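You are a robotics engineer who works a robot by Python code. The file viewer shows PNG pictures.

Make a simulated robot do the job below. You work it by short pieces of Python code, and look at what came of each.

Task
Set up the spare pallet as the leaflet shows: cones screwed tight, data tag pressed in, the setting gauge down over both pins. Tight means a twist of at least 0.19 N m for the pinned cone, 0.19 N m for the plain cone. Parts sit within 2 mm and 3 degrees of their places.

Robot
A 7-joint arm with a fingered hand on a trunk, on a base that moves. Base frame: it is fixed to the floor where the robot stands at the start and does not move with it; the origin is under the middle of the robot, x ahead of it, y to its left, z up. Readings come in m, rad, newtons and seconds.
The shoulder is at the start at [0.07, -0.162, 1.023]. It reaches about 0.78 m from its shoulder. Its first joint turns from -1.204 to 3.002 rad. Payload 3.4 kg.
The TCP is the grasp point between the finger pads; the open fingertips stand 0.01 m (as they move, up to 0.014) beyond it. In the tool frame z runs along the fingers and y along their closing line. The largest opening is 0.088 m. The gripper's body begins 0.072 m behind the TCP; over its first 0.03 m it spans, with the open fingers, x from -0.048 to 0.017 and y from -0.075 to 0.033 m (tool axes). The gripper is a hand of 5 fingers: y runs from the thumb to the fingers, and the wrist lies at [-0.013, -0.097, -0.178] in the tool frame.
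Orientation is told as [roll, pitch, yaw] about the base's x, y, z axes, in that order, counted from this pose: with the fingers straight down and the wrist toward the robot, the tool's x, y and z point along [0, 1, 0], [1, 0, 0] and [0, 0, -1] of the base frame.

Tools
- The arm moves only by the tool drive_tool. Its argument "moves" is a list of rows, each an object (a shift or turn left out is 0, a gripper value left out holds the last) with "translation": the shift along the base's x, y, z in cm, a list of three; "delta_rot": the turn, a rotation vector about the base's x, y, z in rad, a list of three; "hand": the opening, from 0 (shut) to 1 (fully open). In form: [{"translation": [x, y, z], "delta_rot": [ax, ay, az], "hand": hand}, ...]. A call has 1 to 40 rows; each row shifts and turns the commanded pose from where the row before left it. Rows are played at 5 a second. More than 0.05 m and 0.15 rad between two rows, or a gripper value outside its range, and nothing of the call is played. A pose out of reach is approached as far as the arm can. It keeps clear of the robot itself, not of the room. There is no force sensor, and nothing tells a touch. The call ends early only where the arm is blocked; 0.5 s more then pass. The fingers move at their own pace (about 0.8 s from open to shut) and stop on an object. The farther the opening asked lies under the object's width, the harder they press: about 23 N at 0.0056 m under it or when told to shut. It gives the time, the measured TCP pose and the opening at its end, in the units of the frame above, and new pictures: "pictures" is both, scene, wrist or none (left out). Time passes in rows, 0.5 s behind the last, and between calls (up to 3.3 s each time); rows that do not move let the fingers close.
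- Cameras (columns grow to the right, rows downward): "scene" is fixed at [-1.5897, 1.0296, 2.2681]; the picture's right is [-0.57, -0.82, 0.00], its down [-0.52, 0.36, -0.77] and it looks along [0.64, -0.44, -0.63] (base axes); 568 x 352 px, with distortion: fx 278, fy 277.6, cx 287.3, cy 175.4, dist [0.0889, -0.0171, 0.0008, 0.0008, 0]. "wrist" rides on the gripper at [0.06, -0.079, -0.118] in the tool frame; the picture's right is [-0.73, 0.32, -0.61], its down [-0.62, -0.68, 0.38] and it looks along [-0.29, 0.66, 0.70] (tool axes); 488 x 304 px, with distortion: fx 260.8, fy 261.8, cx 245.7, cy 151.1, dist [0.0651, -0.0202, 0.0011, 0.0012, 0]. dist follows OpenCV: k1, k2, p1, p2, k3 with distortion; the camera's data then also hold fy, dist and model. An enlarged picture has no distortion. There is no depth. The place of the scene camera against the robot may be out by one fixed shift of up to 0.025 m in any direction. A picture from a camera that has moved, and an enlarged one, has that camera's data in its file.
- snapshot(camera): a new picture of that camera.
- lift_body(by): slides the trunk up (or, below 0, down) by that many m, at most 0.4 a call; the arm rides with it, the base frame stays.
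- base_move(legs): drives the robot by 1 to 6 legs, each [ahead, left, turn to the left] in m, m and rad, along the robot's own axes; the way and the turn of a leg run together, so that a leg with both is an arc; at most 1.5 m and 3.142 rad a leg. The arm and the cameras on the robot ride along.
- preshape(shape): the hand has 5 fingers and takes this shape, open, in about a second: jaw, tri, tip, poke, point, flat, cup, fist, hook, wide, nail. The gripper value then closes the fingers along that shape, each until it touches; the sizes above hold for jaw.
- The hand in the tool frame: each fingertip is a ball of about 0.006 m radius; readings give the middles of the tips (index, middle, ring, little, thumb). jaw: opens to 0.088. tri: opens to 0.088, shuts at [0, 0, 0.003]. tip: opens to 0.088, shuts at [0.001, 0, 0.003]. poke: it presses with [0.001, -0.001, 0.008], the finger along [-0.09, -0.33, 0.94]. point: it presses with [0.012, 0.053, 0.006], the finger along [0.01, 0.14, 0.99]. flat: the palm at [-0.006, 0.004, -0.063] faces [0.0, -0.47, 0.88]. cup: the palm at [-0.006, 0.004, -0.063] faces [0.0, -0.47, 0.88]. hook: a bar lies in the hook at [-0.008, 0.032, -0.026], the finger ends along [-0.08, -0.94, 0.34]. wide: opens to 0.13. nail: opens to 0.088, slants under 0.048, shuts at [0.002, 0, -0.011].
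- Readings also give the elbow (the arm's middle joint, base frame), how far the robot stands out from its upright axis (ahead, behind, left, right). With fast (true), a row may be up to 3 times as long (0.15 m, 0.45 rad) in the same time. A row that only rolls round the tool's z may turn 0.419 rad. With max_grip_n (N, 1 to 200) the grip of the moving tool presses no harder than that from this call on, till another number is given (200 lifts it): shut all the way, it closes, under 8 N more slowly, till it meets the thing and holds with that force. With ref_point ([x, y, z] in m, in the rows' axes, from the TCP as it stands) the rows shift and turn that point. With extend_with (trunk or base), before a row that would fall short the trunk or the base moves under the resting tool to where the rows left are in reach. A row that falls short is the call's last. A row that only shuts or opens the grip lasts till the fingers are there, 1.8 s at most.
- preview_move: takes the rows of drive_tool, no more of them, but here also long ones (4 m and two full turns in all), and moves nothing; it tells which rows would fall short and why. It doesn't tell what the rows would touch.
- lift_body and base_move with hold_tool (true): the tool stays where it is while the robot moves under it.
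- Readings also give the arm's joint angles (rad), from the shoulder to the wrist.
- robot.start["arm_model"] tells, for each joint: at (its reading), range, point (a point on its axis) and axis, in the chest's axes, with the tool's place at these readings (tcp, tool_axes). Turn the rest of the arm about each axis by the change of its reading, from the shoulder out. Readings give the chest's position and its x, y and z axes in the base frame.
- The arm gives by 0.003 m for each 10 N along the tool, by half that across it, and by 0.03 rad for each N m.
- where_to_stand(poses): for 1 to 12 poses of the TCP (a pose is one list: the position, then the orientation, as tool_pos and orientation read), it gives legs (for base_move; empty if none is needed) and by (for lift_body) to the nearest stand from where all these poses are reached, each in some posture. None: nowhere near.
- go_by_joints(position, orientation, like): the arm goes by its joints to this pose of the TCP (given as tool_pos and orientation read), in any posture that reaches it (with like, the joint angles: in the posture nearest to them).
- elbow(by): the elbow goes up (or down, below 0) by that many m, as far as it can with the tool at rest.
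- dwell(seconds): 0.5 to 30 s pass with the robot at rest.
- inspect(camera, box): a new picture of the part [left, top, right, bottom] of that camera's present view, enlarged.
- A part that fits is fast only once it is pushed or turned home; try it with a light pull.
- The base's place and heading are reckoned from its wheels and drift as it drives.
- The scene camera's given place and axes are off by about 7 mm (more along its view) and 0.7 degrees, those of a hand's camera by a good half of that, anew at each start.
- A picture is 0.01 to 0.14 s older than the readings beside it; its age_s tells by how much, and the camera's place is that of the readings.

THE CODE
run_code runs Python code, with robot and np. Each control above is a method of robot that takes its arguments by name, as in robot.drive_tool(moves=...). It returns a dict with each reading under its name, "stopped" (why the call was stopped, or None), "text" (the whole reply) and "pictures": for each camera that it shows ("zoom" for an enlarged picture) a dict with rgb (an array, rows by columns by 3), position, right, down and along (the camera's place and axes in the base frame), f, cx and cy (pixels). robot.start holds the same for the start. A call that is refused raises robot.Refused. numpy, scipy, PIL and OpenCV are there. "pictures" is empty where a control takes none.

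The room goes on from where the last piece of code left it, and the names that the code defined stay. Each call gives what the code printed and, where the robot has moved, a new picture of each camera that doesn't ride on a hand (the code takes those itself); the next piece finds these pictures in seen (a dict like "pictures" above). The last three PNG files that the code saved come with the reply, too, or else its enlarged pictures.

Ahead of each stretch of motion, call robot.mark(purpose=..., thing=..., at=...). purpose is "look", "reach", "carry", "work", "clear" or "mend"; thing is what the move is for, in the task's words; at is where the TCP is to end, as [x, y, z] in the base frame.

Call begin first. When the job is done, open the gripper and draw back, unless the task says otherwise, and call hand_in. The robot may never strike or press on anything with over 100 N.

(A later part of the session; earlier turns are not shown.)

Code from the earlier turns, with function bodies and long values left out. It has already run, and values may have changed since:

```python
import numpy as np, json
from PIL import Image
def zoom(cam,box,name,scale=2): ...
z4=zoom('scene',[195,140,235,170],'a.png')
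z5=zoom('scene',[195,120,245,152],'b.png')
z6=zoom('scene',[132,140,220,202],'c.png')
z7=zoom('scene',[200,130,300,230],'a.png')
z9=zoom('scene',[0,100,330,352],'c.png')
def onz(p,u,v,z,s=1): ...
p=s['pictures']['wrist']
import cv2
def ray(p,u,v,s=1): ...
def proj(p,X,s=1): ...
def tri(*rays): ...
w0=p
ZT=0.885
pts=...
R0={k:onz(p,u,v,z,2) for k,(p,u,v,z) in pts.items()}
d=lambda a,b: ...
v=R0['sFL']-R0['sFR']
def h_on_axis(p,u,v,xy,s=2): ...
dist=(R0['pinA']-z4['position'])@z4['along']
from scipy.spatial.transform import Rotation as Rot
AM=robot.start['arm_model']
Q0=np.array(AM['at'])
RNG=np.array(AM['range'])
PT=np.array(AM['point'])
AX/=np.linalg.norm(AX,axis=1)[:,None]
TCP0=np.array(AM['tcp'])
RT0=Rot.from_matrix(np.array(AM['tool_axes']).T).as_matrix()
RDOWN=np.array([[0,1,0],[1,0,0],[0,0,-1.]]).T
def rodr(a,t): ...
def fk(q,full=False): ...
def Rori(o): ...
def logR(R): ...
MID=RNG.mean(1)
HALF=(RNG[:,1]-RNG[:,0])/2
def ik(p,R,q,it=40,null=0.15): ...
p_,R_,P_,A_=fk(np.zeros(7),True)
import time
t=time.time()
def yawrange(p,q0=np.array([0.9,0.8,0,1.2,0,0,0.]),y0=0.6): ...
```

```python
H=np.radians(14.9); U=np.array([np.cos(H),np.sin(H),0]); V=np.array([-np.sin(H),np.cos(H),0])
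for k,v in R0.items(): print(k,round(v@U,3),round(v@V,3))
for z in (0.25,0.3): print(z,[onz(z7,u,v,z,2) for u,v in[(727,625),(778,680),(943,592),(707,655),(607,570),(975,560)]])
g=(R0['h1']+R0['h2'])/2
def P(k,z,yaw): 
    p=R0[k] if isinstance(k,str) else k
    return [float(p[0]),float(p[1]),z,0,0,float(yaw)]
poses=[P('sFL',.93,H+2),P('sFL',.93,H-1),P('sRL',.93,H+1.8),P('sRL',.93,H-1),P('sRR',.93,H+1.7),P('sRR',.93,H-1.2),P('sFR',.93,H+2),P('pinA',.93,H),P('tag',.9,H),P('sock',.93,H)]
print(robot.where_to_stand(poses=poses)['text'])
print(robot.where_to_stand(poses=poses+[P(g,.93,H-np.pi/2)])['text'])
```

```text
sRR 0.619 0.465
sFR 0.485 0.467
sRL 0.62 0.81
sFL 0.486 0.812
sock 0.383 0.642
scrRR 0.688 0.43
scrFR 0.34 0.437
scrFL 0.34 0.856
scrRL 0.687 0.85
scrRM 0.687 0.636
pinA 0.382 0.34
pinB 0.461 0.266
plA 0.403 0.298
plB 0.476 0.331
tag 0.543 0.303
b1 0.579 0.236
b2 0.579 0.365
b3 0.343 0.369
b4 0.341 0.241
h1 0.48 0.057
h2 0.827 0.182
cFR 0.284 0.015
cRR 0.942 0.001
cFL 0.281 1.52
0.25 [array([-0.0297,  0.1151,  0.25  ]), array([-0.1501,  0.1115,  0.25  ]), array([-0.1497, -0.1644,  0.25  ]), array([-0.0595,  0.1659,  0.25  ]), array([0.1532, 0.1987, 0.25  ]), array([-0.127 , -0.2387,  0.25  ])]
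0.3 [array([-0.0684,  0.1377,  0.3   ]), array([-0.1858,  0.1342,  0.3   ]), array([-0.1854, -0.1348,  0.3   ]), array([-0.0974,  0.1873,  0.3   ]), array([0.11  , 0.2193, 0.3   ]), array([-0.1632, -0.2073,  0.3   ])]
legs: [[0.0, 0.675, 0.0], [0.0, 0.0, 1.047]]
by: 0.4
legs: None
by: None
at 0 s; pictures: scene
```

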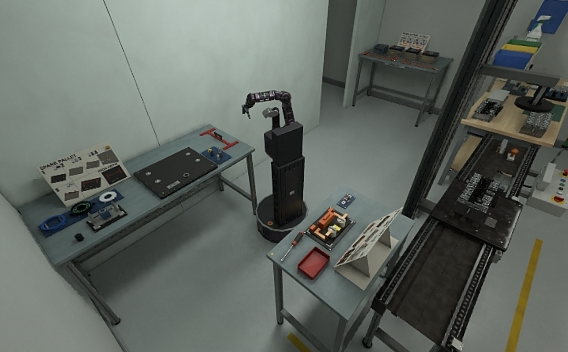

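```python
def tochest(p,stand):
    ub,vb,hd,zc=stand; c=U*ub+V*vb+np.array([0,0,zc]); Rz=rodr([0,0,1],H+hd)
    return Rz.T@(np.array(p)-c)
def yr(p,stand):
    pc=tochest(p,stand); az=np.arctan2(pc[1]+.16,pc[0]-.07)
    best=None
    for y0 in(az+0.7,az+1.6):
        r=yawrange(pc,np.array([0.5,0.8,-0.8,1.8,0.8,-1,0.3]),y0)
        if r: return (round(r[0][0]+stand[2],1),round(r[0][1]+stand[2],1))
    return None
t=time.time()
for st in[(0.10,0.72,0,1.30),(0.10,0.72,0,1.38),(0.16,0.72,0,1.30),(0.16,0.72,0,1.38),(0.16,0.66,0,1.35),(0.12,0.6,0.0,1.35),(0.10,0.62,0.5,1.33),(0.10,0.70,-0.3,1.33),(0.16,0.62,-0.3,1.33)]:
    print(st,{k:yr([*(R0[k][:2] if k!='g' else g[:2]),0.93],st) for k in['sFL','sRL','sRR','sFR','pinA','pinB','tag','sock','g']})
print(time.time()-t)
```

```text
(0.1, 0.72, 0, 1.3) {'sFL': (np.float64(-0.8), np.float64(3.4)), 'sRL': (np.float64(-1.0), np.float64(2.0)), 'sRR': (np.float64(-2.1), np.float64(1.9)), 'sFR': (np.float64(-0.4), np.float64(4.0)), 'pinA': (np.float64(-0.9), np.float64(3.7)), 'pinB': (np.float64(-1.3), np.float64(0.7)), 'tag': (np.float64(-2.5), np.float64(1.5)), 'sock': (np.float64(0.7), np.float64(5.1)), 'g': None}
(0.1, 0.72, 0, 1.38) {'sFL': (np.float64(-0.4), np.float64(3.2)), 'sRL': (np.float64(-0.6), np.float64(1.6)), 'sRR': (np.float64(-2.1), np.float64(1.5)), 'sFR': (np.float64(-1.4), np.float64(3.8)), 'pinA': (np.float64(-1.1), np.float64(5.1)), 'pinB': (np.float64(-3.3), np.float64(-0.1)), 'tag': (np.float64(-2.7), np.float64(1.3)), 'sock': (np.float64(-0.9), np.float64(4.9)), 'g': None}
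(0.16, 0.72, 0, 1.3) {'sFL': (np.float64(-0.1), np.float64(3.9)), 'sRL': (np.float64(-0.9), np.float64(2.7)), 'sRR': (np.float64(-1.9), np.float64(2.7)), 'sFR': (np.float64(-0.3), np.float64(4.3)), 'pinA': (np.float64(-1.1), np.float64(1.7)), 'pinB': (np.float64(-1.4), np.float64(3.8)), 'tag': (np.float64(-2.4), np.float64(2.2)), 'sock': (np.float64(1.5), np.float64(5.1)), 'g': None}
(0.16, 0.72, 0, 1.38) {'sFL': (np.float64(-0.3), np.float64(3.7)), 'sRL': (np.float64(-0.3), np.float64(2.3)), 'sRR': (np.float64(-1.5), np.float64(2.5)), 'sFR': (np.float64(-1.5), np.float64(4.5)), 'pinA': (np.float64(-1.1), np.float64(0.5)), 'pinB': (np.float64(-2.4), np.float64(5.0)), 'tag': (np.float64(-3.0), np.float64(0.2)), 'sock': (np.float64(-1.0), np.float64(4.6)), 'g': None}
(0.16, 0.66, 0, 1.35) {'sFL': (np.float64(0.0), np.float64(3.2)), 'sRL': (np.float64(-0.2), np.float64(2.2)), 'sRR': (np.float64(-1.0), np.float64(3.2)), 'sFR': (np.float64(-1.0), np.float64(4.8)), 'pinA': (np.float64(-1.5), np.float64(1.1)), 'pinB': (np.float64(-1.1), np.float64(0.3)), 'tag': (np.float64(-0.9), np.float64(3.1)), 'sock': (np.float64(-1.0), np.float64(5.0)), 'g': (np.float64(-1.6), np.float64(0.0))}
(0.12, 0.6, 0.0, 1.35) {'sFL': (np.float64(0.2), np.float64(2.6)), 'sRL': (np.float64(0.0), np.float64(1.4)), 'sRR': (np.float64(-2.0), np.float64(2.4)), 'sFR': (np.float64(-0.8), np.float64(4.8)), 'pinA': (np.float64(-1.2), np.float64(0.8)), 'pinB': (np.float64(-0.9), np.float64(0.5)), 'tag': (np.float64(-0.7), np.float64(3.1)), 'sock': (np.float64(-0.5), np.float64(4.7)), 'g': (np.float64(-1.7), np.float64(0.3))}
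(0.1, 0.62, 0.5, 1.33) {'sFL': (np.float64(-0.6), np.float64(4.4)), 'sRL': (np.float64(-1.0), np.float64(2.4)), 'sRR': (np.float64(-0.4), np.float64(3.4)), 'sFR': (np.float64(-0.3), np.float64(4.5)), 'pinA': (np.float64(-0.4), np.float64(2.4)), 'pinB': (np.float64(-1.7), np.float64(0.3)), 'tag': (np.float64(-1.9), np.float64(0.3)), 'sock': (np.float64(-0.4), np.float64(5.2)), 'g': (np.float64(-0.5), np.float64(0.1))}
(0.1, 0.7, -0.3, 1.33) {'sFL': (np.float64(0.0), np.float64(2.4)), 'sRL': (np.float64(0.0), np.float64(1.2)), 'sRR': (np.float64(-1.8), np.float64(1.4)), 'sFR': (np.float64(-1.5), np.float64(3.5)), 'pinA': (np.float64(-0.7), np.float64(3.7)), 'pinB': (np.float64(-2.8), np.float64(1.6)), 'tag': (np.float64(-2.4), np.float64(1.2)), 'sock': (np.float64(-0.7), np.float64(4.7)), 'g': None}
(0.16, 0.62, -0.3, 1.33) {'sFL': (np.float64(0.4), np.float64(2.2)), 'sRL': None, 'sRR': (np.float64(-1.9), np.float64(2.3)), 'sFR': (np.float64(-0.8), np.float64(4.8)), 'pinA': (np.float64(-1.2), np.float64(4.2)), 'pinB': (np.float64(-0.7), np.float64(3.5)), 'tag': (np.float64(-1.9), np.float64(3.1)), 'sock': (np.float64(-0.7), np.float64(3.9)), 'g': (np.float64(-1.7), np.float64(0.1))}
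11.220632553100586
at 0 s; pictures: none, as the robot has not moved
```

```python
def show(r,keys=('time_s','stopped','tool_pos','orientation','finger_gap','joint angles','elbow','chest position','robot x, y, heading')):
    print({k:r.get(k) for k in keys})
robot.mark(purpose='reach',thing='pinned cone',at=[0.281,0.427,0.93])
r=robot.lift_body(by=0.30); show(r)
r=robot.base_move(legs=[[-0.075,0.28,0],[0.098,0.4215,0.36]]); show(r); print(r['text'])
last=r
VIEWS=[]
def snap(name='a.png',r=None):
    if r is None or 'wrist' not in r['pictures']: r=robot.snapshot(camera='wrist')
    p=r['pictures']['wrist']; Image.fromarray(p['rgb']).resize((976,608),Image.LANCZOS).save(name)
    print({k:v for k,v in p.items() if k in('position','right','down','along','age_s')}); return p
w1=snap()
```

```text
{'time_s': 4.1, 'stopped': None, 'tool_pos': [0.3132, 0.1167, 1.474], 'orientation': [0.003, -0.002, -0.001], 'finger_gap': 0.0878, 'joint angles': [2.93, 0.042, -1.831, 1.55, 2.3, -1.414, 1.353], 'elbow': [0.1428, -0.148, 1.6218], 'chest position': [-0.0004, -0.0016, 1.3214], 'robot x, y, heading': [-0.0006, 0.001, 0.001]}
{'time_s': 8.8, 'stopped': None, 'tool_pos': [0.1959, 0.9381, 1.4753], 'orientation': [0.002, -0.001, 0.358], 'finger_gap': 0.0878, 'joint angles': [2.932, 0.04, -1.831, 1.548, 2.3, -1.415, 1.353], 'elbow': [0.1268, 0.6294, 1.622], 'chest position': [-0.0552, 0.7178, 1.3212], 'robot x, y, heading': [-0.0532, 0.7195, 0.355]}
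time_s: 8.8
tool_pos: [0.1959, 0.9381, 1.4753]
orientation: [0.002, -0.001, 0.358]
finger_gap: 0.0878
shape: jaw
fingertips: [[0.0045, 0.0483, 0.0021], [-0.0076, 0.0504, 0.0029], [-0.0229, 0.0502, -0.0007], [-0.0348, 0.0488, -0.0157], [0.0004, -0.0509, 0.0008]]
joint angles: [2.932, 0.04, -1.831, 1.548, 2.3, -1.415, 1.353]
elbow: [0.1268, 0.6294, 1.622]
trunk travel left (down, up): [-0.807, 0.133]
robot x, y, heading: [-0.0532, 0.7195, 0.355]
stands out: [0.377, 0.261, 0.261, 0.261]
chest position: [-0.0552, 0.7178, 1.3212]
chest axes: [[0.9361, 0.3516, -0.0002], [-0.3516, 0.9361, -0.0003], [0.0001, 0.0003, 1.0]]
{'position': array([0.1022, 0.9655, 1.5919]), 'right': array([ 0.5582, -0.5664,  0.6064]), 'down': array([-0.4192, -0.8231, -0.3829]), 'along': array([ 0.716 , -0.0405, -0.6969]), 'age_s': 0.036}
at 9 s; pictures: scene, a.png
```

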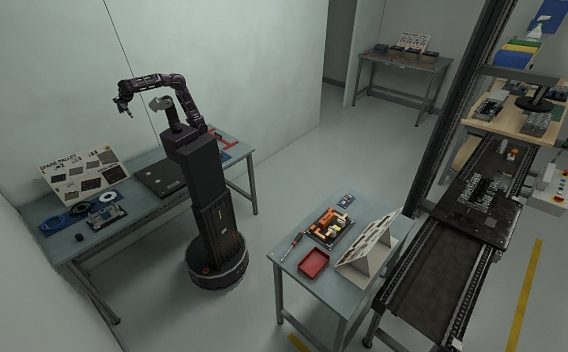

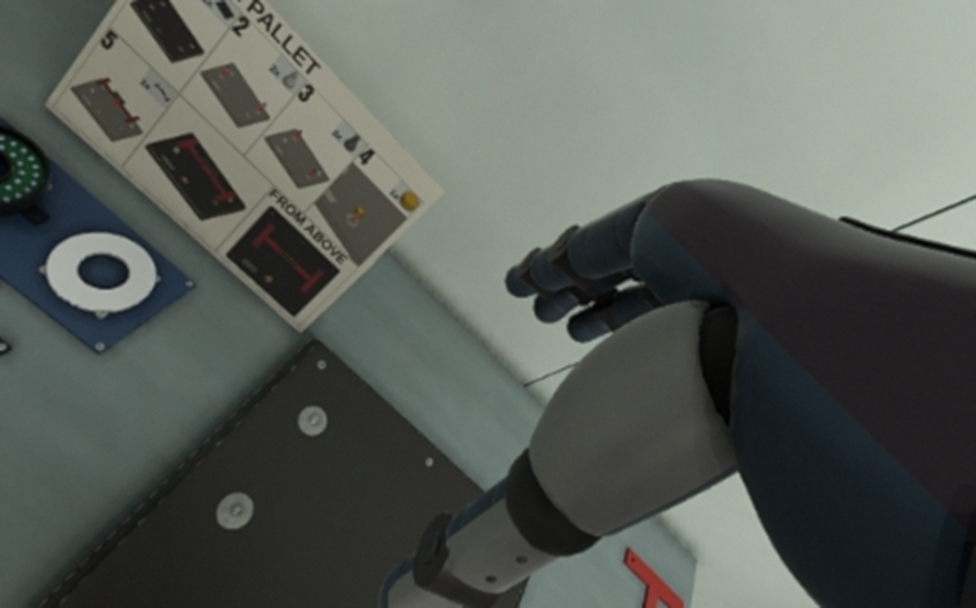

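```python
zl=zoom('wrist',[60,20,230,170],'a.png')
zs1=zoom('wrist',[90,165,240,280],'b.png')
zz=zoom('scene',[110,70,270,300],'c.png')
for k in['sFL','sRL','scrRL','scrRM']: print(k,proj(w1,R0[k],2))
```

```text
a.png {'f': 544.2, 'cx': 449.2, 'cy': 268.9} (308, 488, 3) 2.09 times; it has an f, cx and cy of its own
b.png {'f': 711.9, 'cx': 460.5, 'cy': -36.9} (308, 488, 3) 2.73 times; it has an f, cx and cy of its own
c.png {'f': 430.1, 'cx': 430.2, 'cy': 161.3} (351, 568, 3) 1.55 times; it has an f, cx and cy of its own
sFL [227.6241 520.8335]
sRL [307.8709 425.8602]
scrRL [317.0383 368.1311]
scrRM [429.6083 465.7483]
at 9 s; pictures: a.png, b.png, c.png
```

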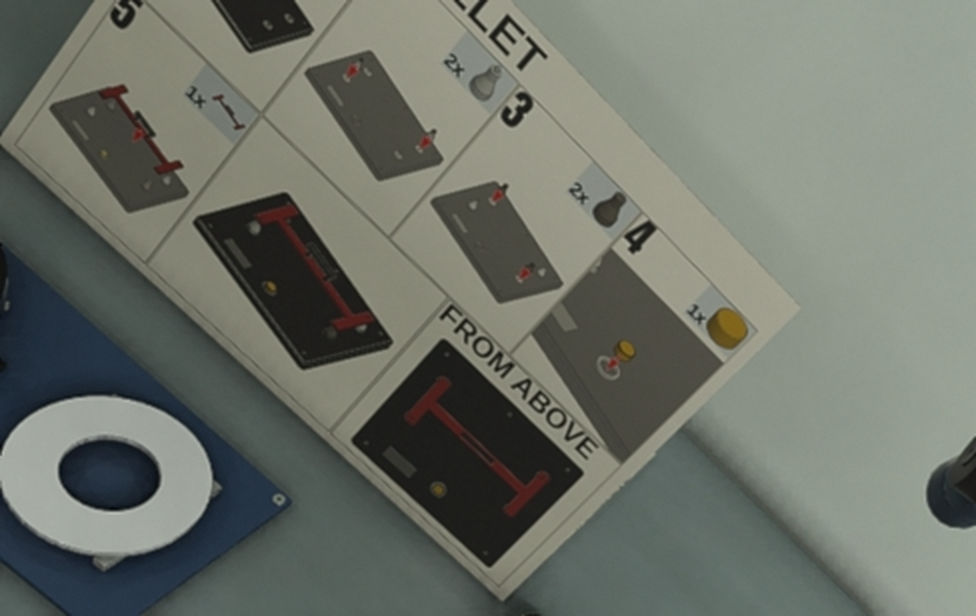

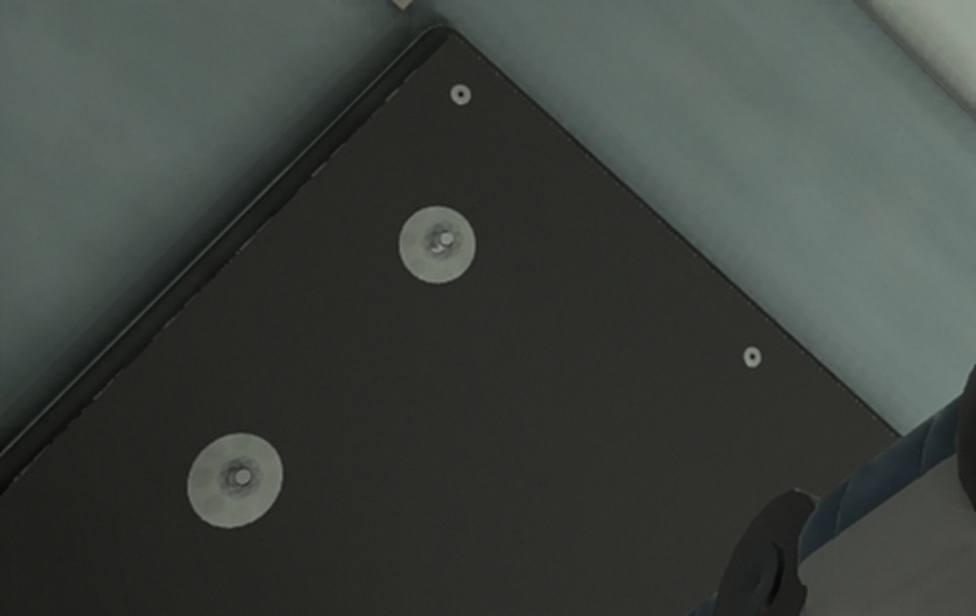

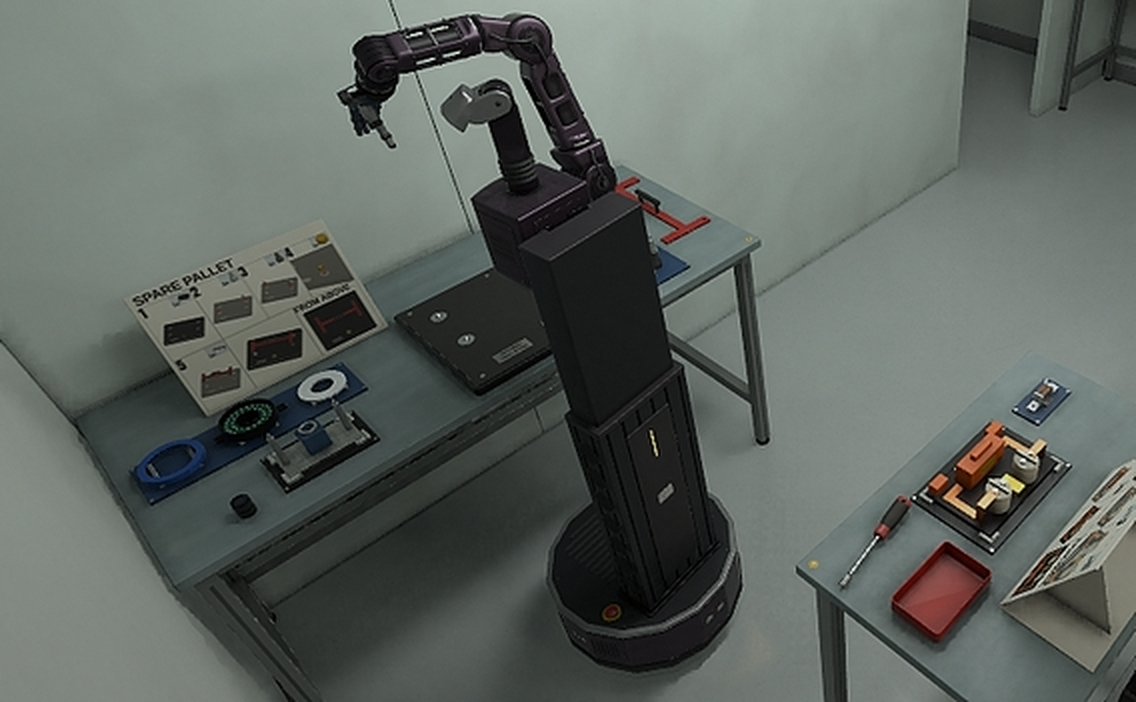

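```python
from scipy.interpolate import PchipInterpolator
from scipy.optimize import least_squares
from scipy import ndimage as ndi
# state: commanded pose as [x,y,z,roll,pitch,yaw]
CMD=np.array([*last['tool_pos'],0.002,-0.001,0.358])
def rows_for(wps,start=None,step=0.045,rstep=0.14,hand=None,smooth=True,ease=True):
    s0=np.array(CMD if start is None else start,float); W=np.array([s0]+[np.array(w,float) for w in wps])
    L=np.array([max(np.linalg.norm(b[:3]-a[:3])/step,np.linalg.norm(b[3:]-a[3:])/rstep,1e-6) for a,b in zip(W,W[1:])]); T=np.r_[0,np.cumsum(L)]
    f=PchipInterpolator(T,W) if smooth and len(W)>2 else (lambda t:np.array([np.interp(t,T,W[:,i]) for i in range(6)]).T)
    n=max(1,int(np.ceil(T[-1])))
    while True:
        w=np.ones(n)
        if ease and n>=4: w[0]=w[-1]=0.5
        ts=np.r_[0,np.cumsum(w)]/w.sum()*T[-1]; Pp=f(ts); rows=[];ok=True
        for a,b in zip(Pp,Pp[1:]):
            dr=Rot.from_matrix(Rori(b[3:])@Rori(a[3:]).T).as_rotvec(); dt=b[:3]-a[:3]
            if np.linalg.norm(dt)>min(step*1.08,0.0495) or np.linalg.norm(dr)>max(min(rstep*1.06,0.149),rstep): ok=False
            rows.append({'translation':[float(x*100) for x in dt],'delta_rot':[float(x) for x in dr]})
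        if ok:break
        n+=1
    if hand is not None: rows[0]['hand']=float(hand)
    return rows
LOG=[]
def play(rows,end,**kw):
    global CMD,last
    for i in range(0,len(rows),40):
        r=robot.drive_tool(moves=rows[i:i+40],**kw); last=r
        if r['stopped']: print('STOPPED',r['text']); break
    CMD=np.array(end,float); LOG.append((CMD.copy(),{k:v for k,v in r.items() if k not in('pictures','text')}))
    e=np.r_[r['tool_pos'],r['orientation']]-CMD; e[5]=(e[5]+np.pi)%(2*np.pi)-np.pi
    print('t',r['time_s'],'pos',r['tool_pos'],'ori',r['orientation'],'err mm/mrad',np.round(e*1000,1),'gap',r['finger_gap'],'q',r['joint angles'],'chest z',r['chest position'][2])
    return r
def go(wps,step=0.045,rstep=0.14,hand=None,smooth=True,ease=True,**kw):
    return play(rows_for(wps,None,step,rstep,hand,smooth,ease),wps[-1],**kw)
def prev(wps,**kw):
    print(robot.preview_move(moves=rows_for(wps,**kw)[:40])['text'])
prev([[0.33,0.88,1.25,0,0,0.36],[0.36,0.72,1.12,0,0,0.36],[0.30,0.46,1.08,0,0,0.36]])
print(len(rows_for([[0.33,0.88,1.25,0,0,0.36],[0.36,0.72,1.12,0,0,0.36],[0.30,0.46,1.08,0,0,0.36]])))
```

```text
would fall short: row 12, 13, 14, 15, 16, 17, 18, 19 (row 12: joint 4 at its end (1 is at the shoulder); short by 0.031 m and 0.0 rad; another posture of the arm reaches the last pose; with extend_with the robot looks for a place from which the rows are in reach)
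fingertips at the last pose, as now bent (base frame): [[0.345, 0.481, 1.077], [0.351, 0.468, 1.076], [0.356, 0.455, 1.079], [0.359, 0.442, 1.095], [0.254, 0.441, 1.078]]
19
at 9 s; pictures: scene
```

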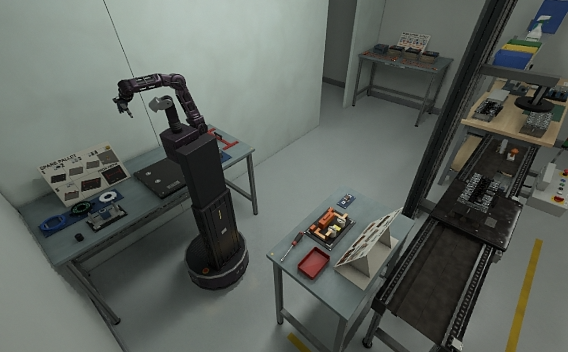

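```python
LM={k:np.array(v) for k,v in R0.items()}
RAD={**{k:0.02 for k in('sFL','sRL','sRR','sFR')},**{k:0.0056 for k in('scrRR','scrFR','scrFL','scrRL','scrRM')},**{k:0.004 for k in('b1','b2','b3','b4')}}
HE=np.zeros(6)   # correction of the hand camera in its own frame: shift, rotation
def camRt(p,he=None):
    he=HE if he is None else he
    R=np.array([p['right'],p['down'],p['along']]).T; u_,s_,vt=np.linalg.svd(R); R=u_@vt
    return R@Rot.from_rotvec(he[3:]).as_matrix(),np.array(p['position'])+R@he[:3]
def corr(p,he=None):
    R,t=camRt(p,he); q=dict(p); q.update(position=t,right=R[:,0],down=R[:,1],along=R[:,2]); return q
def zoom_at(base,X,rad,minhalf=26):
    c=corr(base); uv=proj(c,X); dist=(np.array(X)-c['position'])@c['along']
    if dist<=0.02 or not(4<uv[0]<484 and 4<uv[1]<300): return None
    h=max(minhalf,rad/dist*261*1.3)
    box=[int(max(0,uv[0]-h)),int(max(0,uv[1]-h)),int(min(488,uv[0]+h)),int(min(304,uv[1]+h))]
    return robot.inspect(camera='wrist',box=box)['pictures']['zoom']
def rectify(z,X,half,n=200):
    c=corr(z); a=np.linspace(-half,half,n); gx,gy=np.meshgrid(a,a[::-1])
    Pw=np.stack([X[0]+gx,X[1]+gy,np.full_like(gx,X[2])],-1)-c['position']; dz=Pw@c['along']
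    mu=(c['cx']+c['f']*(Pw@c['right'])/dz).astype(np.float32); mv=(c['cy']+c['f']*(Pw@c['down'])/dz).astype(np.float32)
    return cv2.remap(z['rgb'],mu,mv,cv2.INTER_CUBIC,borderValue=(255,0,255)),a
def fit_disc(z,X,rad,search=0.012):
    half=rad+search; n=240; im,a=rectify(z,X,half,n); px=a[1]-a[0]
    bad=(im[...,0]>200)&(im[...,1]<60); g_=im.astype(np.float32).mean(2); g_[bad]=np.median(g_[~bad]) if (~bad).any() else 0
    g_=cv2.GaussianBlur(g_,(0,0),1.0); rp=rad/px
    th=np.linspace(0,2*np.pi,72,endpoint=False); k=int(rp*1.25)+3; yy,xx=np.mgrid[-k:k+1,-k:k+1]; rr=np.hypot(xx,yy)
    ki=((rr>rp*.72)&(rr<rp*.97)).astype(np.float32); ko=((rr>rp*1.03)&(rr<rp*1.25)).astype(np.float32)
    sc=cv2.filter2D(g_,-1,ki/ki.sum()-ko/ko.sum()); cy,cx=np.unravel_index(sc.argmax(),sc.shape); c=np.array([cx,cy,rp],float)
    for it in range(3):
        rs=c[2]+np.linspace(-1,1,41)*max(4,rp*0.2); E=[]
        for t in th:
            pr=ndi.map_coordinates(g_,[c[1]+rs*np.sin(t),c[0]+rs*np.cos(t)],order=1,mode='nearest'); dd=-np.gradient(pr); j=dd.argmax()
            if 3<j<37:
                w=np.clip(dd[max(0,j-6):j+7]-dd[j]*0.4,0,None); 
                if w.sum()>0: r_=(w*rs[max(0,j-6):j+7]).sum()/w.sum(); E.append((c[0]+r_*np.cos(t),c[1]+r_*np.sin(t),dd[j]))
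        if len(E)<15: return None
        E=np.array(E); E=E[E[:,2]>0.4*np.median(E[:,2])]
        s=least_squares(lambda c:np.hypot(E[:,0]-c[0],E[:,1]-c[1])-c[2],c,loss='cauchy',f_scale=0.6); c=s.x
    res=np.abs(s.fun); im=im.copy(); cv2.circle(im,(int(c[0]*16),int(c[1]*16)),int(c[2]*16),(255,0,0),1,cv2.LINE_AA,4)
    return np.array([X[0]+a[0]+c[0]*px,X[1]+a[-1]-c[1]*px,X[2]]),c[2]*px,float((res<1.2).sum()/72),im
OBS=[] # (view index, name, x, y)
def addobs(vi,name,z,Xw):
    R,t=camRt(z); d=R.T@(Xw-t); OBS.append((vi,name,d[0]/d[2],d[1]/d[2]))
def survey(names=None,search=0.012,save='b.png',base=None):
    base=base or snap('a.png'); VIEWS.append({'cam':{k:v for k,v in base.items() if k!='rgb'},'tool':np.r_[last['tool_pos'],last['orientation']],'cmd':CMD.copy(),'rgb':base['rgb']}); vi=len(VIEWS)-1; ims=[]
    for k in names or RAD:
        z=zoom_at(base,LM[k],RAD[k]+search)
        if z is None: continue
        f=fit_disc(z,LM[k],RAD[k],search)
        if f is None: print(k,'no fit'); continue
        X,r_,qual,im=f; ok=qual>0.6 and abs(r_-RAD[k])<0.12*RAD[k]
        print(vi,k,'d mm',np.round((X-LM[k])[:2]*1000,2),'r',round(r_*1000,2),'q',round(qual,2),'OK' if ok else 'rejected')
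        if ok: addobs(vi,k,z,X)
        cv2.putText(im,k,(3,15),0,0.5,(255,255,0)); ims.append(im)
    if ims and save:
        while len(ims)%4: ims.append(ims[0]*0)
        Image.fromarray(np.vstack([np.hstack(ims[i:i+4]) for i in range(0,len(ims),4)])).save(save)
    return base
survey(['sFL','sRL','scrRL','scrRM'],0.03)
prev([[0.36,0.88,1.20,0,0,0.36],[0.42,0.72,1.08,0,0,0.36],[0.37,0.50,1.04,0,0,0.36],[0.28,0.43,1.0,0,0,0.36]])
```

```text
{'position': array([0.1022, 0.9655, 1.5919]), 'right': array([ 0.5582, -0.5664,  0.6064]), 'down': array([-0.4192, -0.8231, -0.3829]), 'along': array([ 0.716 , -0.0405, -0.6969]), 'age_s': 0.036}
0 sFL d mm [11.41  3.31] r 18.46 q 1.0 OK
0 sRL d mm [9.24 1.32] r 18.5 q 1.0 OK
0 scrRL d mm [8.63 0.01] r 5.05 q 1.0 OK
0 scrRM d mm [3.33 3.66] r 5.11 q 1.0 OK
every row is in reach
fingertips at the last pose, as now bent (base frame): [[0.325, 0.451, 0.997], [0.331, 0.438, 0.996], [0.336, 0.425, 0.999], [0.339, 0.412, 1.015], [0.234, 0.411, 0.998]]
at 9 s; pictures: scene, a.png, b.png
```

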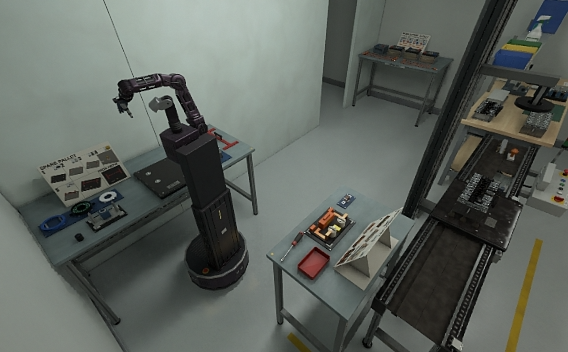

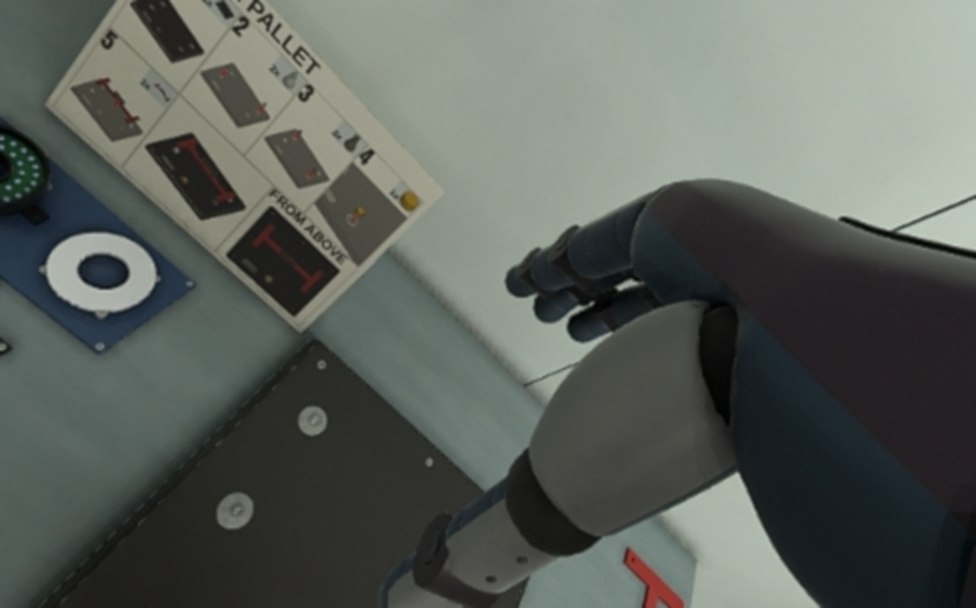

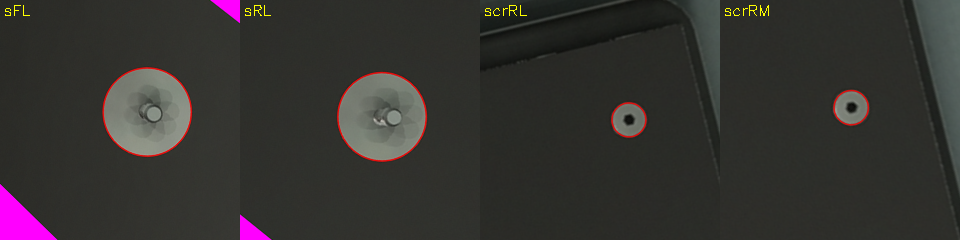

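```python
for k in('sFL','sRL','sRR','sFR'): RAD[k]=0.0187
for k in('scrRR','scrFR','scrFL','scrRL','scrRM'): RAD[k]=0.0051
for k in LM: LM[k]=LM[k]+np.array([0.007,0.002,0])
r=robot.preshape(shape='tri'); print(r['fingertips'],r['finger_gap']); last=r
r=go([[0.31,0.90,1.29,0,0,0.36],[0.37,0.82,1.15,0,0,0.36]],hand=0.5)
print(r['fingertips'])
w2=survey(search=0.02)
```

```text
[[0.0071, 0.0485, 0.002], [-0.0071, 0.0501, 0.0027], [-0.0209, -0.0059, -0.0412], [-0.0302, -0.0073, -0.0464], [0.0004, -0.0509, 0.0008]] 0.0865
t 12.9 pos [0.3719, 0.8193, 1.149] ori [0.002, 0.001, 0.358] err mm/mrad [ 1.9 -0.7 -1.   2.   1.  -2. ] gap 0.0429 q [2.204, 0.468, -2.264, 2.314, 1.047, -1.084, 1.983] chest z 1.3206
[[0.0066, 0.0281, 0.0027], [-0.0066, 0.0281, 0.0035], [-0.0206, -0.0059, -0.0457], [-0.031, -0.0073, -0.0524], [0.0003, -0.0276, 0.0017]]
{'position': array([0.278 , 0.8477, 1.2665]), 'right': array([ 0.5586, -0.5657,  0.6065]), 'down': array([-0.4182, -0.8237, -0.3831]), 'along': array([ 0.7162, -0.0397, -0.6967]), 'age_s': 0.032}
1 sRL d mm [ 2.31 -5.33] r 17.82 q 1.0 OK
1 scrRR d mm [-13.51  11.6 ] r 5.08 q 0.49 rejected
scrFL no fit
1 scrRL d mm [-0.2  -8.37] r 4.87 q 1.0 OK
1 scrRM d mm [-6.66  2.27] r 4.91 q 1.0 OK
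at 13 s; pictures: scene, a.png, b.png
```

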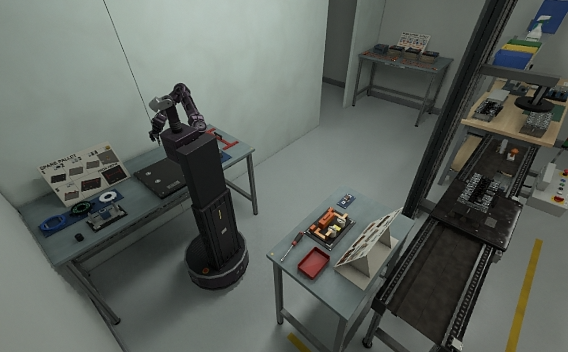

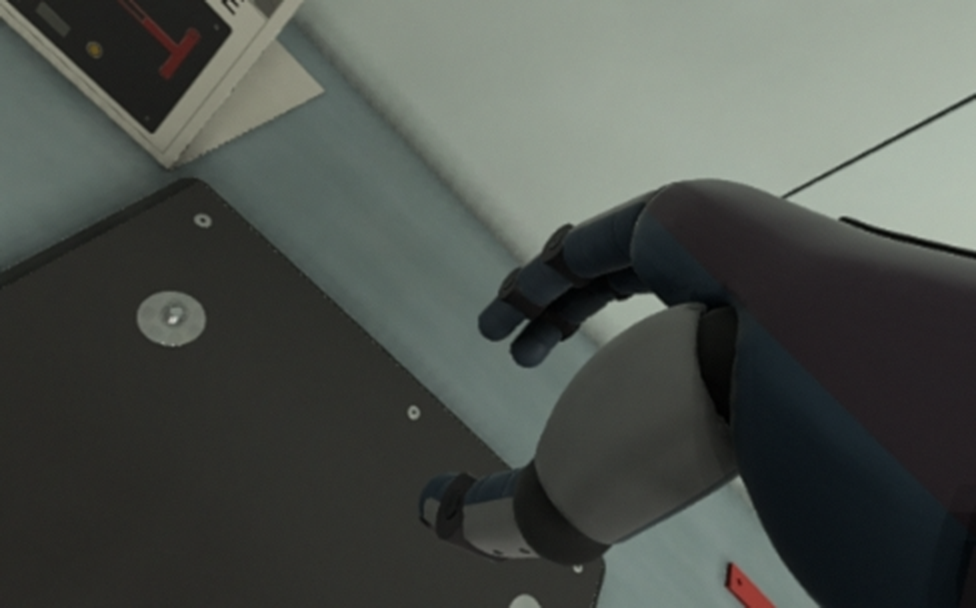

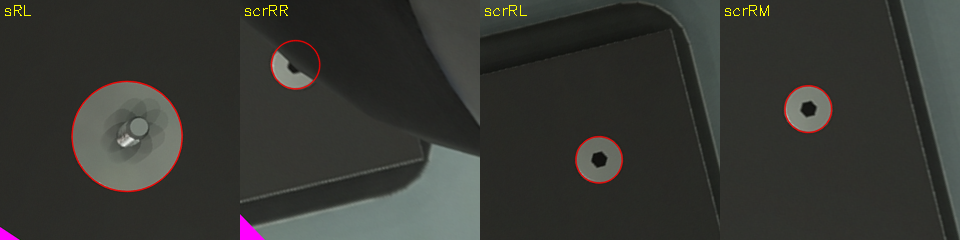

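```python
PAL=['sFL','sRL','sRR','sFR','scrRR','scrFR','scrFL','scrRL','scrRM']; BLU=['b1','b2','b3','b4']
def bundle(verbose=True,views=None,sp=0.0006,sr=0.0015):
    global HE,VC
    obs=[o for o in OBS if views is None or o[0] in views]
    names=sorted({o[1] for o in obs}); vis=sorted({o[0] for o in obs})
    def unpack(x):
        he=x[:6]; zp,zb=x[6:8]; L={}
        for i,k in enumerate(names):
            v=x[8+3*i:11+3*i]; L[k]=np.array([v[0],v[1],(zp if k in PAL else zb if k in BLU else 0)+v[2]])
        return he,L,{vi:x[8+3*len(names)+6*j:][:6] for j,vi in enumerate(vis)}
    x0=np.r_[HE,LM['sFL'][2],LM['b1'][2],np.concatenate([[*LM[k][:2],0 if k in PAL+BLU else LM[k][2]] for k in names]),np.zeros(6*len(vis))]
    def res(x):
        he,L,vc=unpack(x); out=[]; C={vi:camRt(VIEWS[vi]['cam'],he+vc[vi]) for vi in vis}
        for vi,k,a,b in obs:
            R,t=C[vi]; d=R.T@(L[k]-t); out+=[(d[0]/d[2]-a)/0.0005,(d[1]/d[2]-b)/0.0005]
        for vi,Xt,a,b,s in TOOLOBS:
            c=VIEWS[vi]; R,t=camRt(c['cam'],he); d=R.T@(c['tool'][:3]+Rori(c['tool'][3:])@Xt-t); out+=[(d[0]/d[2]-a)/s,(d[1]/d[2]-b)/s]
        out+=list(he[:3]/0.003)+list(he[3:]/0.006)
        for vi in vis: out+=list(vc[vi][:3]/sp)+list(vc[vi][3:]/sr)
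        for i,k in enumerate(names):
            out+=list((L[k]-LM[k])/0.1)
            if k in PAL+BLU: out.append(x[10+3*i]/0.0004)
        out+=[(x[6]-LM['sFL'][2])/0.1,(x[6]-x[7]-0.022)/0.01]
        return np.array(out)
    s=least_squares(res,x0,loss='soft_l1',f_scale=2.0,x_scale=0.001); he,L,VC=unpack(s.x); HE=he.copy()
    cov=np.linalg.inv(s.jac.T@s.jac); sd=np.sqrt(np.diag(cov))
    for grp in(PAL,BLU):
        ks=[k for k in names if k in grp]
        sh=np.mean([L[k]-LM[k] for k in (ks or [k for k in names if k in PAL])],0)
        for k in grp:
            if k not in names: LM[k]=LM[k]+sh
    for k in names: LM[k]=L[k]
    if verbose:
        print('HE',np.round(he*1000,2),'sd',np.round(sd[:6]*1000,2),'zp',round(s.x[6],4),round(sd[6],4),'zb',round(s.x[7],4),round(sd[7],4),'rms',np.sqrt(np.mean(s.fun[:2*len(obs)]**2)).round(2))
        for i,k in enumerate(names): print(' ',k,LM[k],'sd',np.round(sd[8+3*i:10+3*i]*1000,1),'n',sum(o[1]==k for o in obs))
        if verbose>1:
            for vi in vis: print('  view',vi,np.round(VC[vi]*1000,1))
TOOLOBS=[]
bundle(2)
r=go([[0.42,0.70,1.07,0,0,0.36],[0.37,0.52,1.03,0,0,0.36]])
w3=survey(search=0.025)
```

```text
HE [ 0.05 -0.02 -0.1   1.17 -5.3   2.38] sd [2.99 2.99 2.99 3.42 4.23 5.79] zp 0.8891 0.0039 zb 0.8671 0.0107 rms 0.14
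  sFL [0.2748 0.9152 0.8891] sd [3.6 3.7] n 1
  sRL [0.4066 0.9469 0.8891] sd [3.7 3.6] n 2
  scrRL [0.4627 1.0038 0.8891] sd [3.9 3.7] n 2
  scrRM [0.5138 0.7939 0.8892] sd [3.9 3.7] n 2
  view 0 [-0.1 -0.   0.   0.3 -0.7 -0.2]
  view 1 [ 0.1  0.  -0.  -0.3  0.3  0.4]
t 15.9 pos [0.3722, 0.5184, 1.0282] ori [0.002, -0.001, 0.358] err mm/mrad [ 2.2 -1.6 -1.8  2.  -1.  -2. ] gap 0.0429 q [1.644, 1.813, -2.147, 2.365, 0.653, -0.763, 0.92] chest z 1.3205
{'position': array([0.2774, 0.5448, 1.1463]), 'right': array([ 0.5577, -0.567 ,  0.6061]), 'down': array([-0.4181, -0.8227, -0.3851]), 'along': array([ 0.717 , -0.0387, -0.6959]), 'age_s': 0.036}
2 sRR d mm [-5.97 -1.98] r 19.26 q 1.0 OK
2 sFR d mm [-8.91 -1.62] r 19.19 q 1.0 OK
2 scrRR d mm [-6.1  -1.79] r 5.26 q 1.0 OK
2 b1 d mm [-9.63 10.35] r 3.48 q 0.46 rejected
2 b2 d mm [-10.57  -3.02] r 3.51 q 1.0 rejected
at 16 s; pictures: scene, a.png, b.png
```

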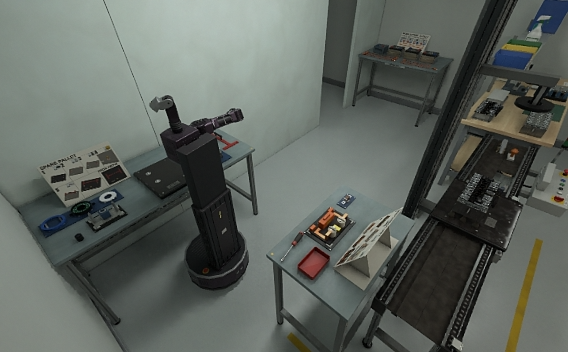

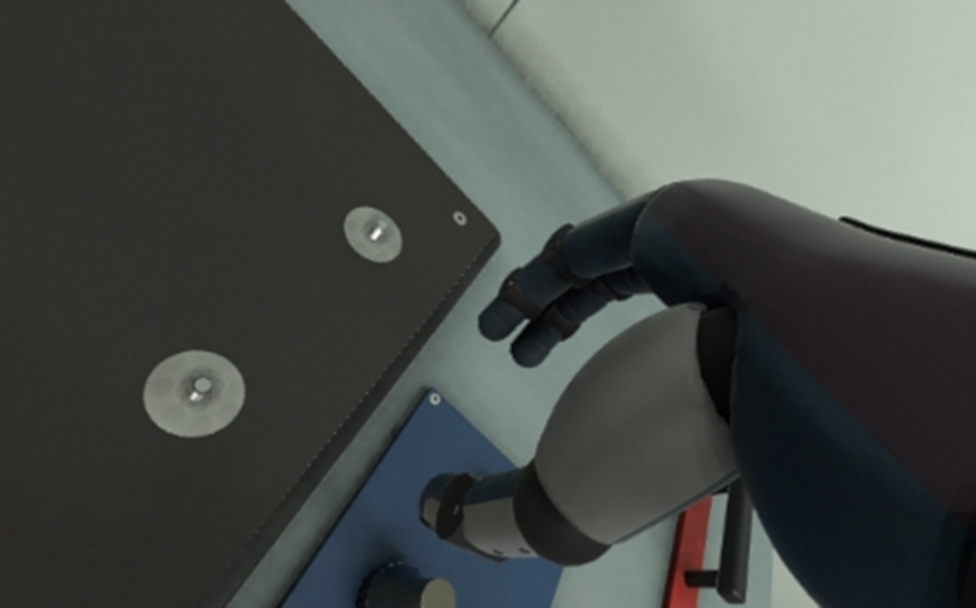

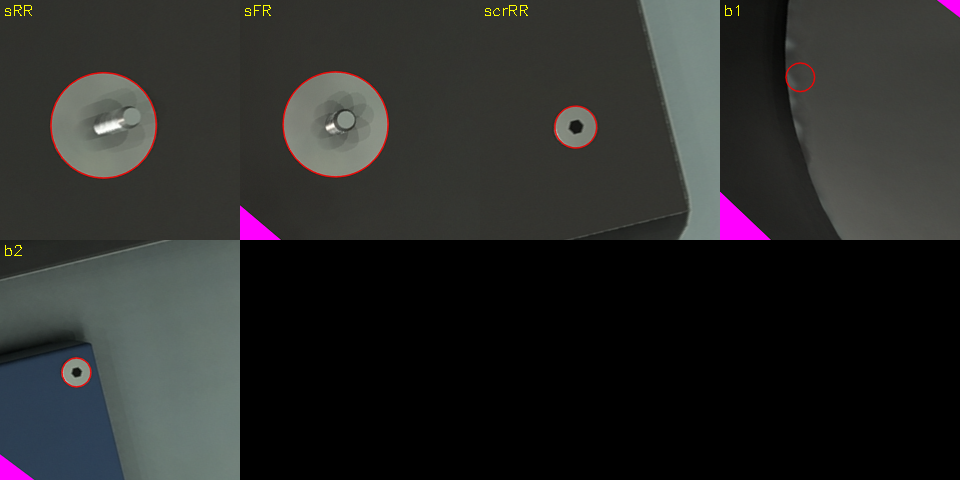

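```python
for k in BLU: RAD[k]=0.0035
OBS[:]=[o for o in OBS if o[0]!=2]; VIEWS.pop()
w3=survey(['sRR','sFR','scrRR','b2'],search=0.02,save=None,base=w3)
bundle(2)
def toolT(r=None):
    r=r or last; return np.array(r['tool_pos']),Rori(r['orientation'])
def draw_tips(z,name,s=2):
    im=np.array(Image.fromarray(z['rgb']).resize((488*s,z['rgb'].shape[0]*s),Image.LANCZOS)); im=np.clip(im.astype(float)*1.6,0,255).astype(np.uint8); c=corr(z); p,R=toolT()
    for t in last['fingertips']:
        X=p+R@np.array(t); uv=proj(c,X,s); rr=0.006/((X-c['position'])@c['along'])*c['f']*s; print(uv,rr)
        cv2.circle(im,(int(uv[0]*16),int(uv[1]*16)),int(rr*16),(255,0,0),1,cv2.LINE_AA,4)
    Image.fromarray(im).save(name)
zt=robot.inspect(camera='wrist',box=[195,145,300,275])['pictures']['zoom']; draw_tips(zt,'a.png')
zt2=robot.inspect(camera='wrist',box=[230,145,290,190])['pictures']['zoom']; draw_tips(zt2,'b.png')
zp=zoom('wrist',[160,260,250,304],'c.png')
for vv in VIEWS:
    R,t=camRt(vv['cam'],np.zeros(6)); Rt=Rori(vv['tool'][3:]); print(Rt.T@(t-vv['tool'][:3]),Rot.from_matrix(Rt.T@R).as_rotvec())
```

```text
2 sRR d mm [-5.95 -2.01] r 19.26 q 1.0 OK
2 sFR d mm [-8.92 -1.66] r 19.18 q 1.0 OK
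2 scrRR d mm [-6.09 -1.79] r 5.27 q 1.0 OK
2 b2 d mm [-10.59  -3.01] r 3.51 q 1.0 OK
HE [ 0.01 -0.02  0.02  1.18 -5.32  2.36] sd [2.99 2.99 2.99 3.42 4.23 5.78] zp 0.8889 0.0039 zb 0.8669 0.0107 rms 0.11
  b2 [0.4708 0.5034 0.8669] sd [7.8 3.7] n 1
  sFL [0.2749 0.9152 0.8889] sd [3.6 3.6] n 1
  sFR [0.3556 0.5784 0.8889] sd [3.3 3.2] n 1
  sRL [0.4067 0.9469 0.8889] sd [3.7 3.6] n 2
  sRR [0.4887 0.6107 0.8889] sd [3.8 3.4] n 1
  scrRL [0.4628 1.0038 0.8889] sd [3.9 3.7] n 2
  scrRM [0.5139 0.7939 0.889 ] sd [3.9 3.7] n 2
  scrRR [0.5635 0.5953 0.8889] sd [4.4 3.5] n 1
  view 0 [-0.1 -0.  -0.   0.3 -0.7 -0.2]
  view 1 [ 0.1  0.   0.  -0.3  0.4  0.4]
  view 2 [ 0. -0.  0.  0.  0.  0.]
[478.7522  71.0476] 44.522676130077855
[544.8632 131.8096] 43.41900414181103
[871.7438 310.1479] 62.30439268807102
[998.9095 367.9375] 63.69408947224095
[356.7148 470.7311] 56.29544215621346
[289.0268 202.006 ] 126.96002274817214
[477.5477 375.2737] 123.81281254168107
[1409.6744  883.8199] 177.66602999959233
[1772.2977 1048.6117] 181.62886311447068
[ -58.9725 1341.7359] 160.53102010062779
c.png {'f': 1435.7, 'cx': 464.7, 'cy': -516.7} (308, 488, 3) 5.50 times; it has an f, cx and cy of its own
[ 0.0587 -0.078  -0.1166] [-0.6868  0.7932  2.3742]
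[ 0.0597 -0.0781 -0.1173] [-0.6872  0.7961  2.3726]
[ 0.0582 -0.0794 -0.1181] [-0.6858  0.7963  2.3737]
at 16 s; pictures: a.png, b.png, c.png
```

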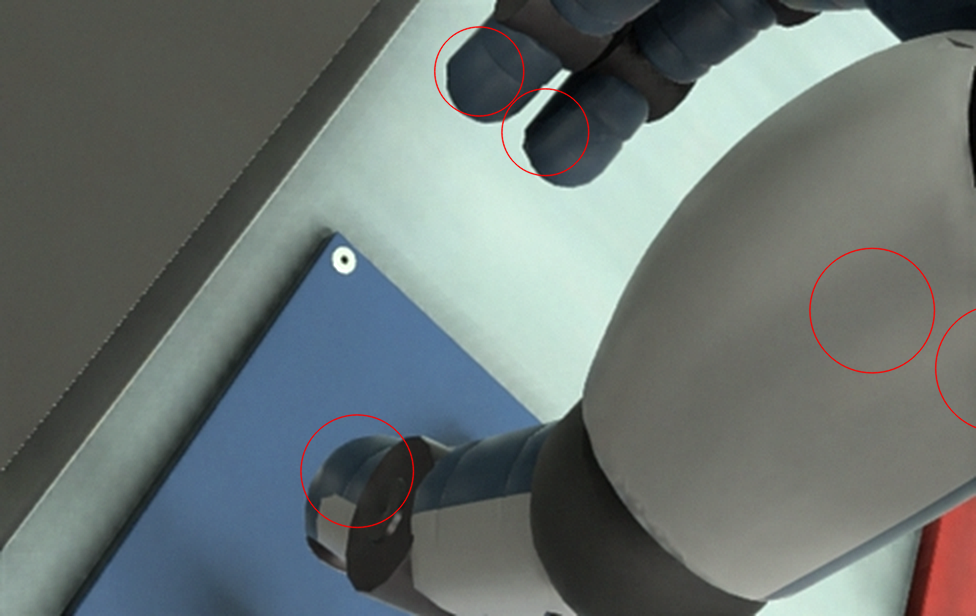

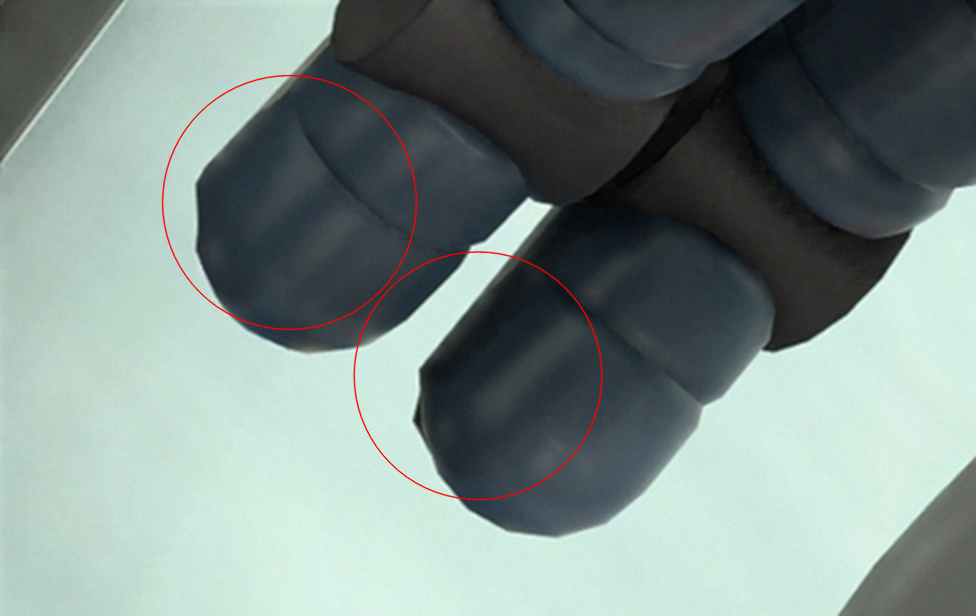

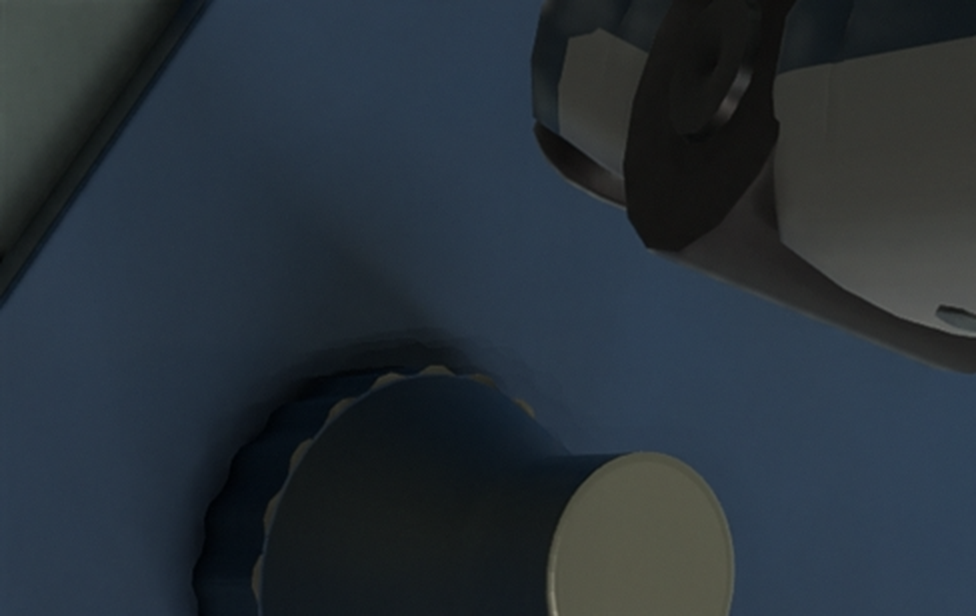

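```python
def toolobs(vi,z,uv,Xt,s=0.006,sc=2):
    u=(uv[0]+.5)/sc-.5; v=(uv[1]+.5)/sc-.5; TOOLOBS.append((vi,np.array(Xt),(u-z['cx'])/z['f'],(v-z['cy'])/z['f'],s))
ft=last['fingertips']
toolobs(2,zt2,(322,228),ft[0],0.008);toolobs(2,zt2,(548,410),ft[1],0.008);toolobs(2,zt,(372,497),ft[4],0.012)
bundle()
sh=LM['b2']-R0['b2']
for k in('pinA','pinB','plA','plB','tag'): LM[k]=R0[k]+sh
print(LM['pinA'])
wp=[[0.31,0.45,1.01,0,0,0.36],[LM['pinA'][0],LM['pinA'][1],0.98,0,0,0.36]]
prev(wp)
r=go(wp,step=0.035)
w4=survey(search=0.012)
```

```text
HE [-1.94 -1.47  1.38  1.46 -6.02  2.07] sd [1.02 1.03 2.72 3.37 4.16 5.68] zp 0.8873 0.0032 zb 0.8653 0.0104 rms 0.11
  b2 [0.4711 0.5059 0.8653] sd [7.4 2.1] n 1
  sFL [0.2752 0.9176 0.8873] sd [2.5 2.1] n 1
  sFR [0.3559 0.5808 0.8873] sd [2.2 1.4] n 1
  sRL [0.407  0.9494 0.8873] sd [2.7 1.8] n 2
  sRR [0.489  0.6131 0.8873] sd [3.  1.5] n 1
  scrRL [0.463  1.0063 0.8873] sd [2.9 2. ] n 2
  scrRM [0.5142 0.7965 0.8873] sd [2.9 1.9] n 2
  scrRR [0.5638 0.5978 0.8873] sd [3.6 1.7] n 1
[0.2867 0.4309 0.8653]
every row is in reach
fingertips at the last pose, as now bent (base frame): [[0.311, 0.446, 0.976], [0.316, 0.433, 0.976], [0.29, 0.408, 1.025], [0.292, 0.398, 1.031], [0.261, 0.42, 0.977]]
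t 17.5 pos [0.2871, 0.43, 0.9792] ori [0.002, -0.002, 0.358] err mm/mrad [ 0.4 -0.9 -0.8  2.  -2.  -2. ] gap 0.0429 q [1.48, 2.154, -2.269, 2.272, 0.6, -0.374, 0.632] chest z 1.3213
{'position': array([0.1921, 0.4568, 1.0949]), 'right': array([ 0.5581, -0.5668,  0.606 ]), 'down': array([-0.4167, -0.823 , -0.3861]), 'along': array([ 0.7175, -0.0369, -0.6955]), 'age_s': 0.035}
3 sRR d mm [-1.94  2.31] r 19.16 q 0.93 OK
3 sFR d mm [-1.46  2.13] r 19.11 q 1.0 OK
3 scrRR d mm [-1.93  2.83] r 5.25 q 0.9 OK
3 scrFR d mm [-10.76   0.64] r 5.17 q 0.68 OK
3 b1 d mm [-2.3   1.57] r 3.5 q 0.9 OK
3 b2 d mm [-0.51  3.67] r 3.51 q 0.99 OK
3 b3 d mm [-6.31  3.27] r 3.42 q 1.0 OK
at 17 s; pictures: scene, a.png, b.png
```

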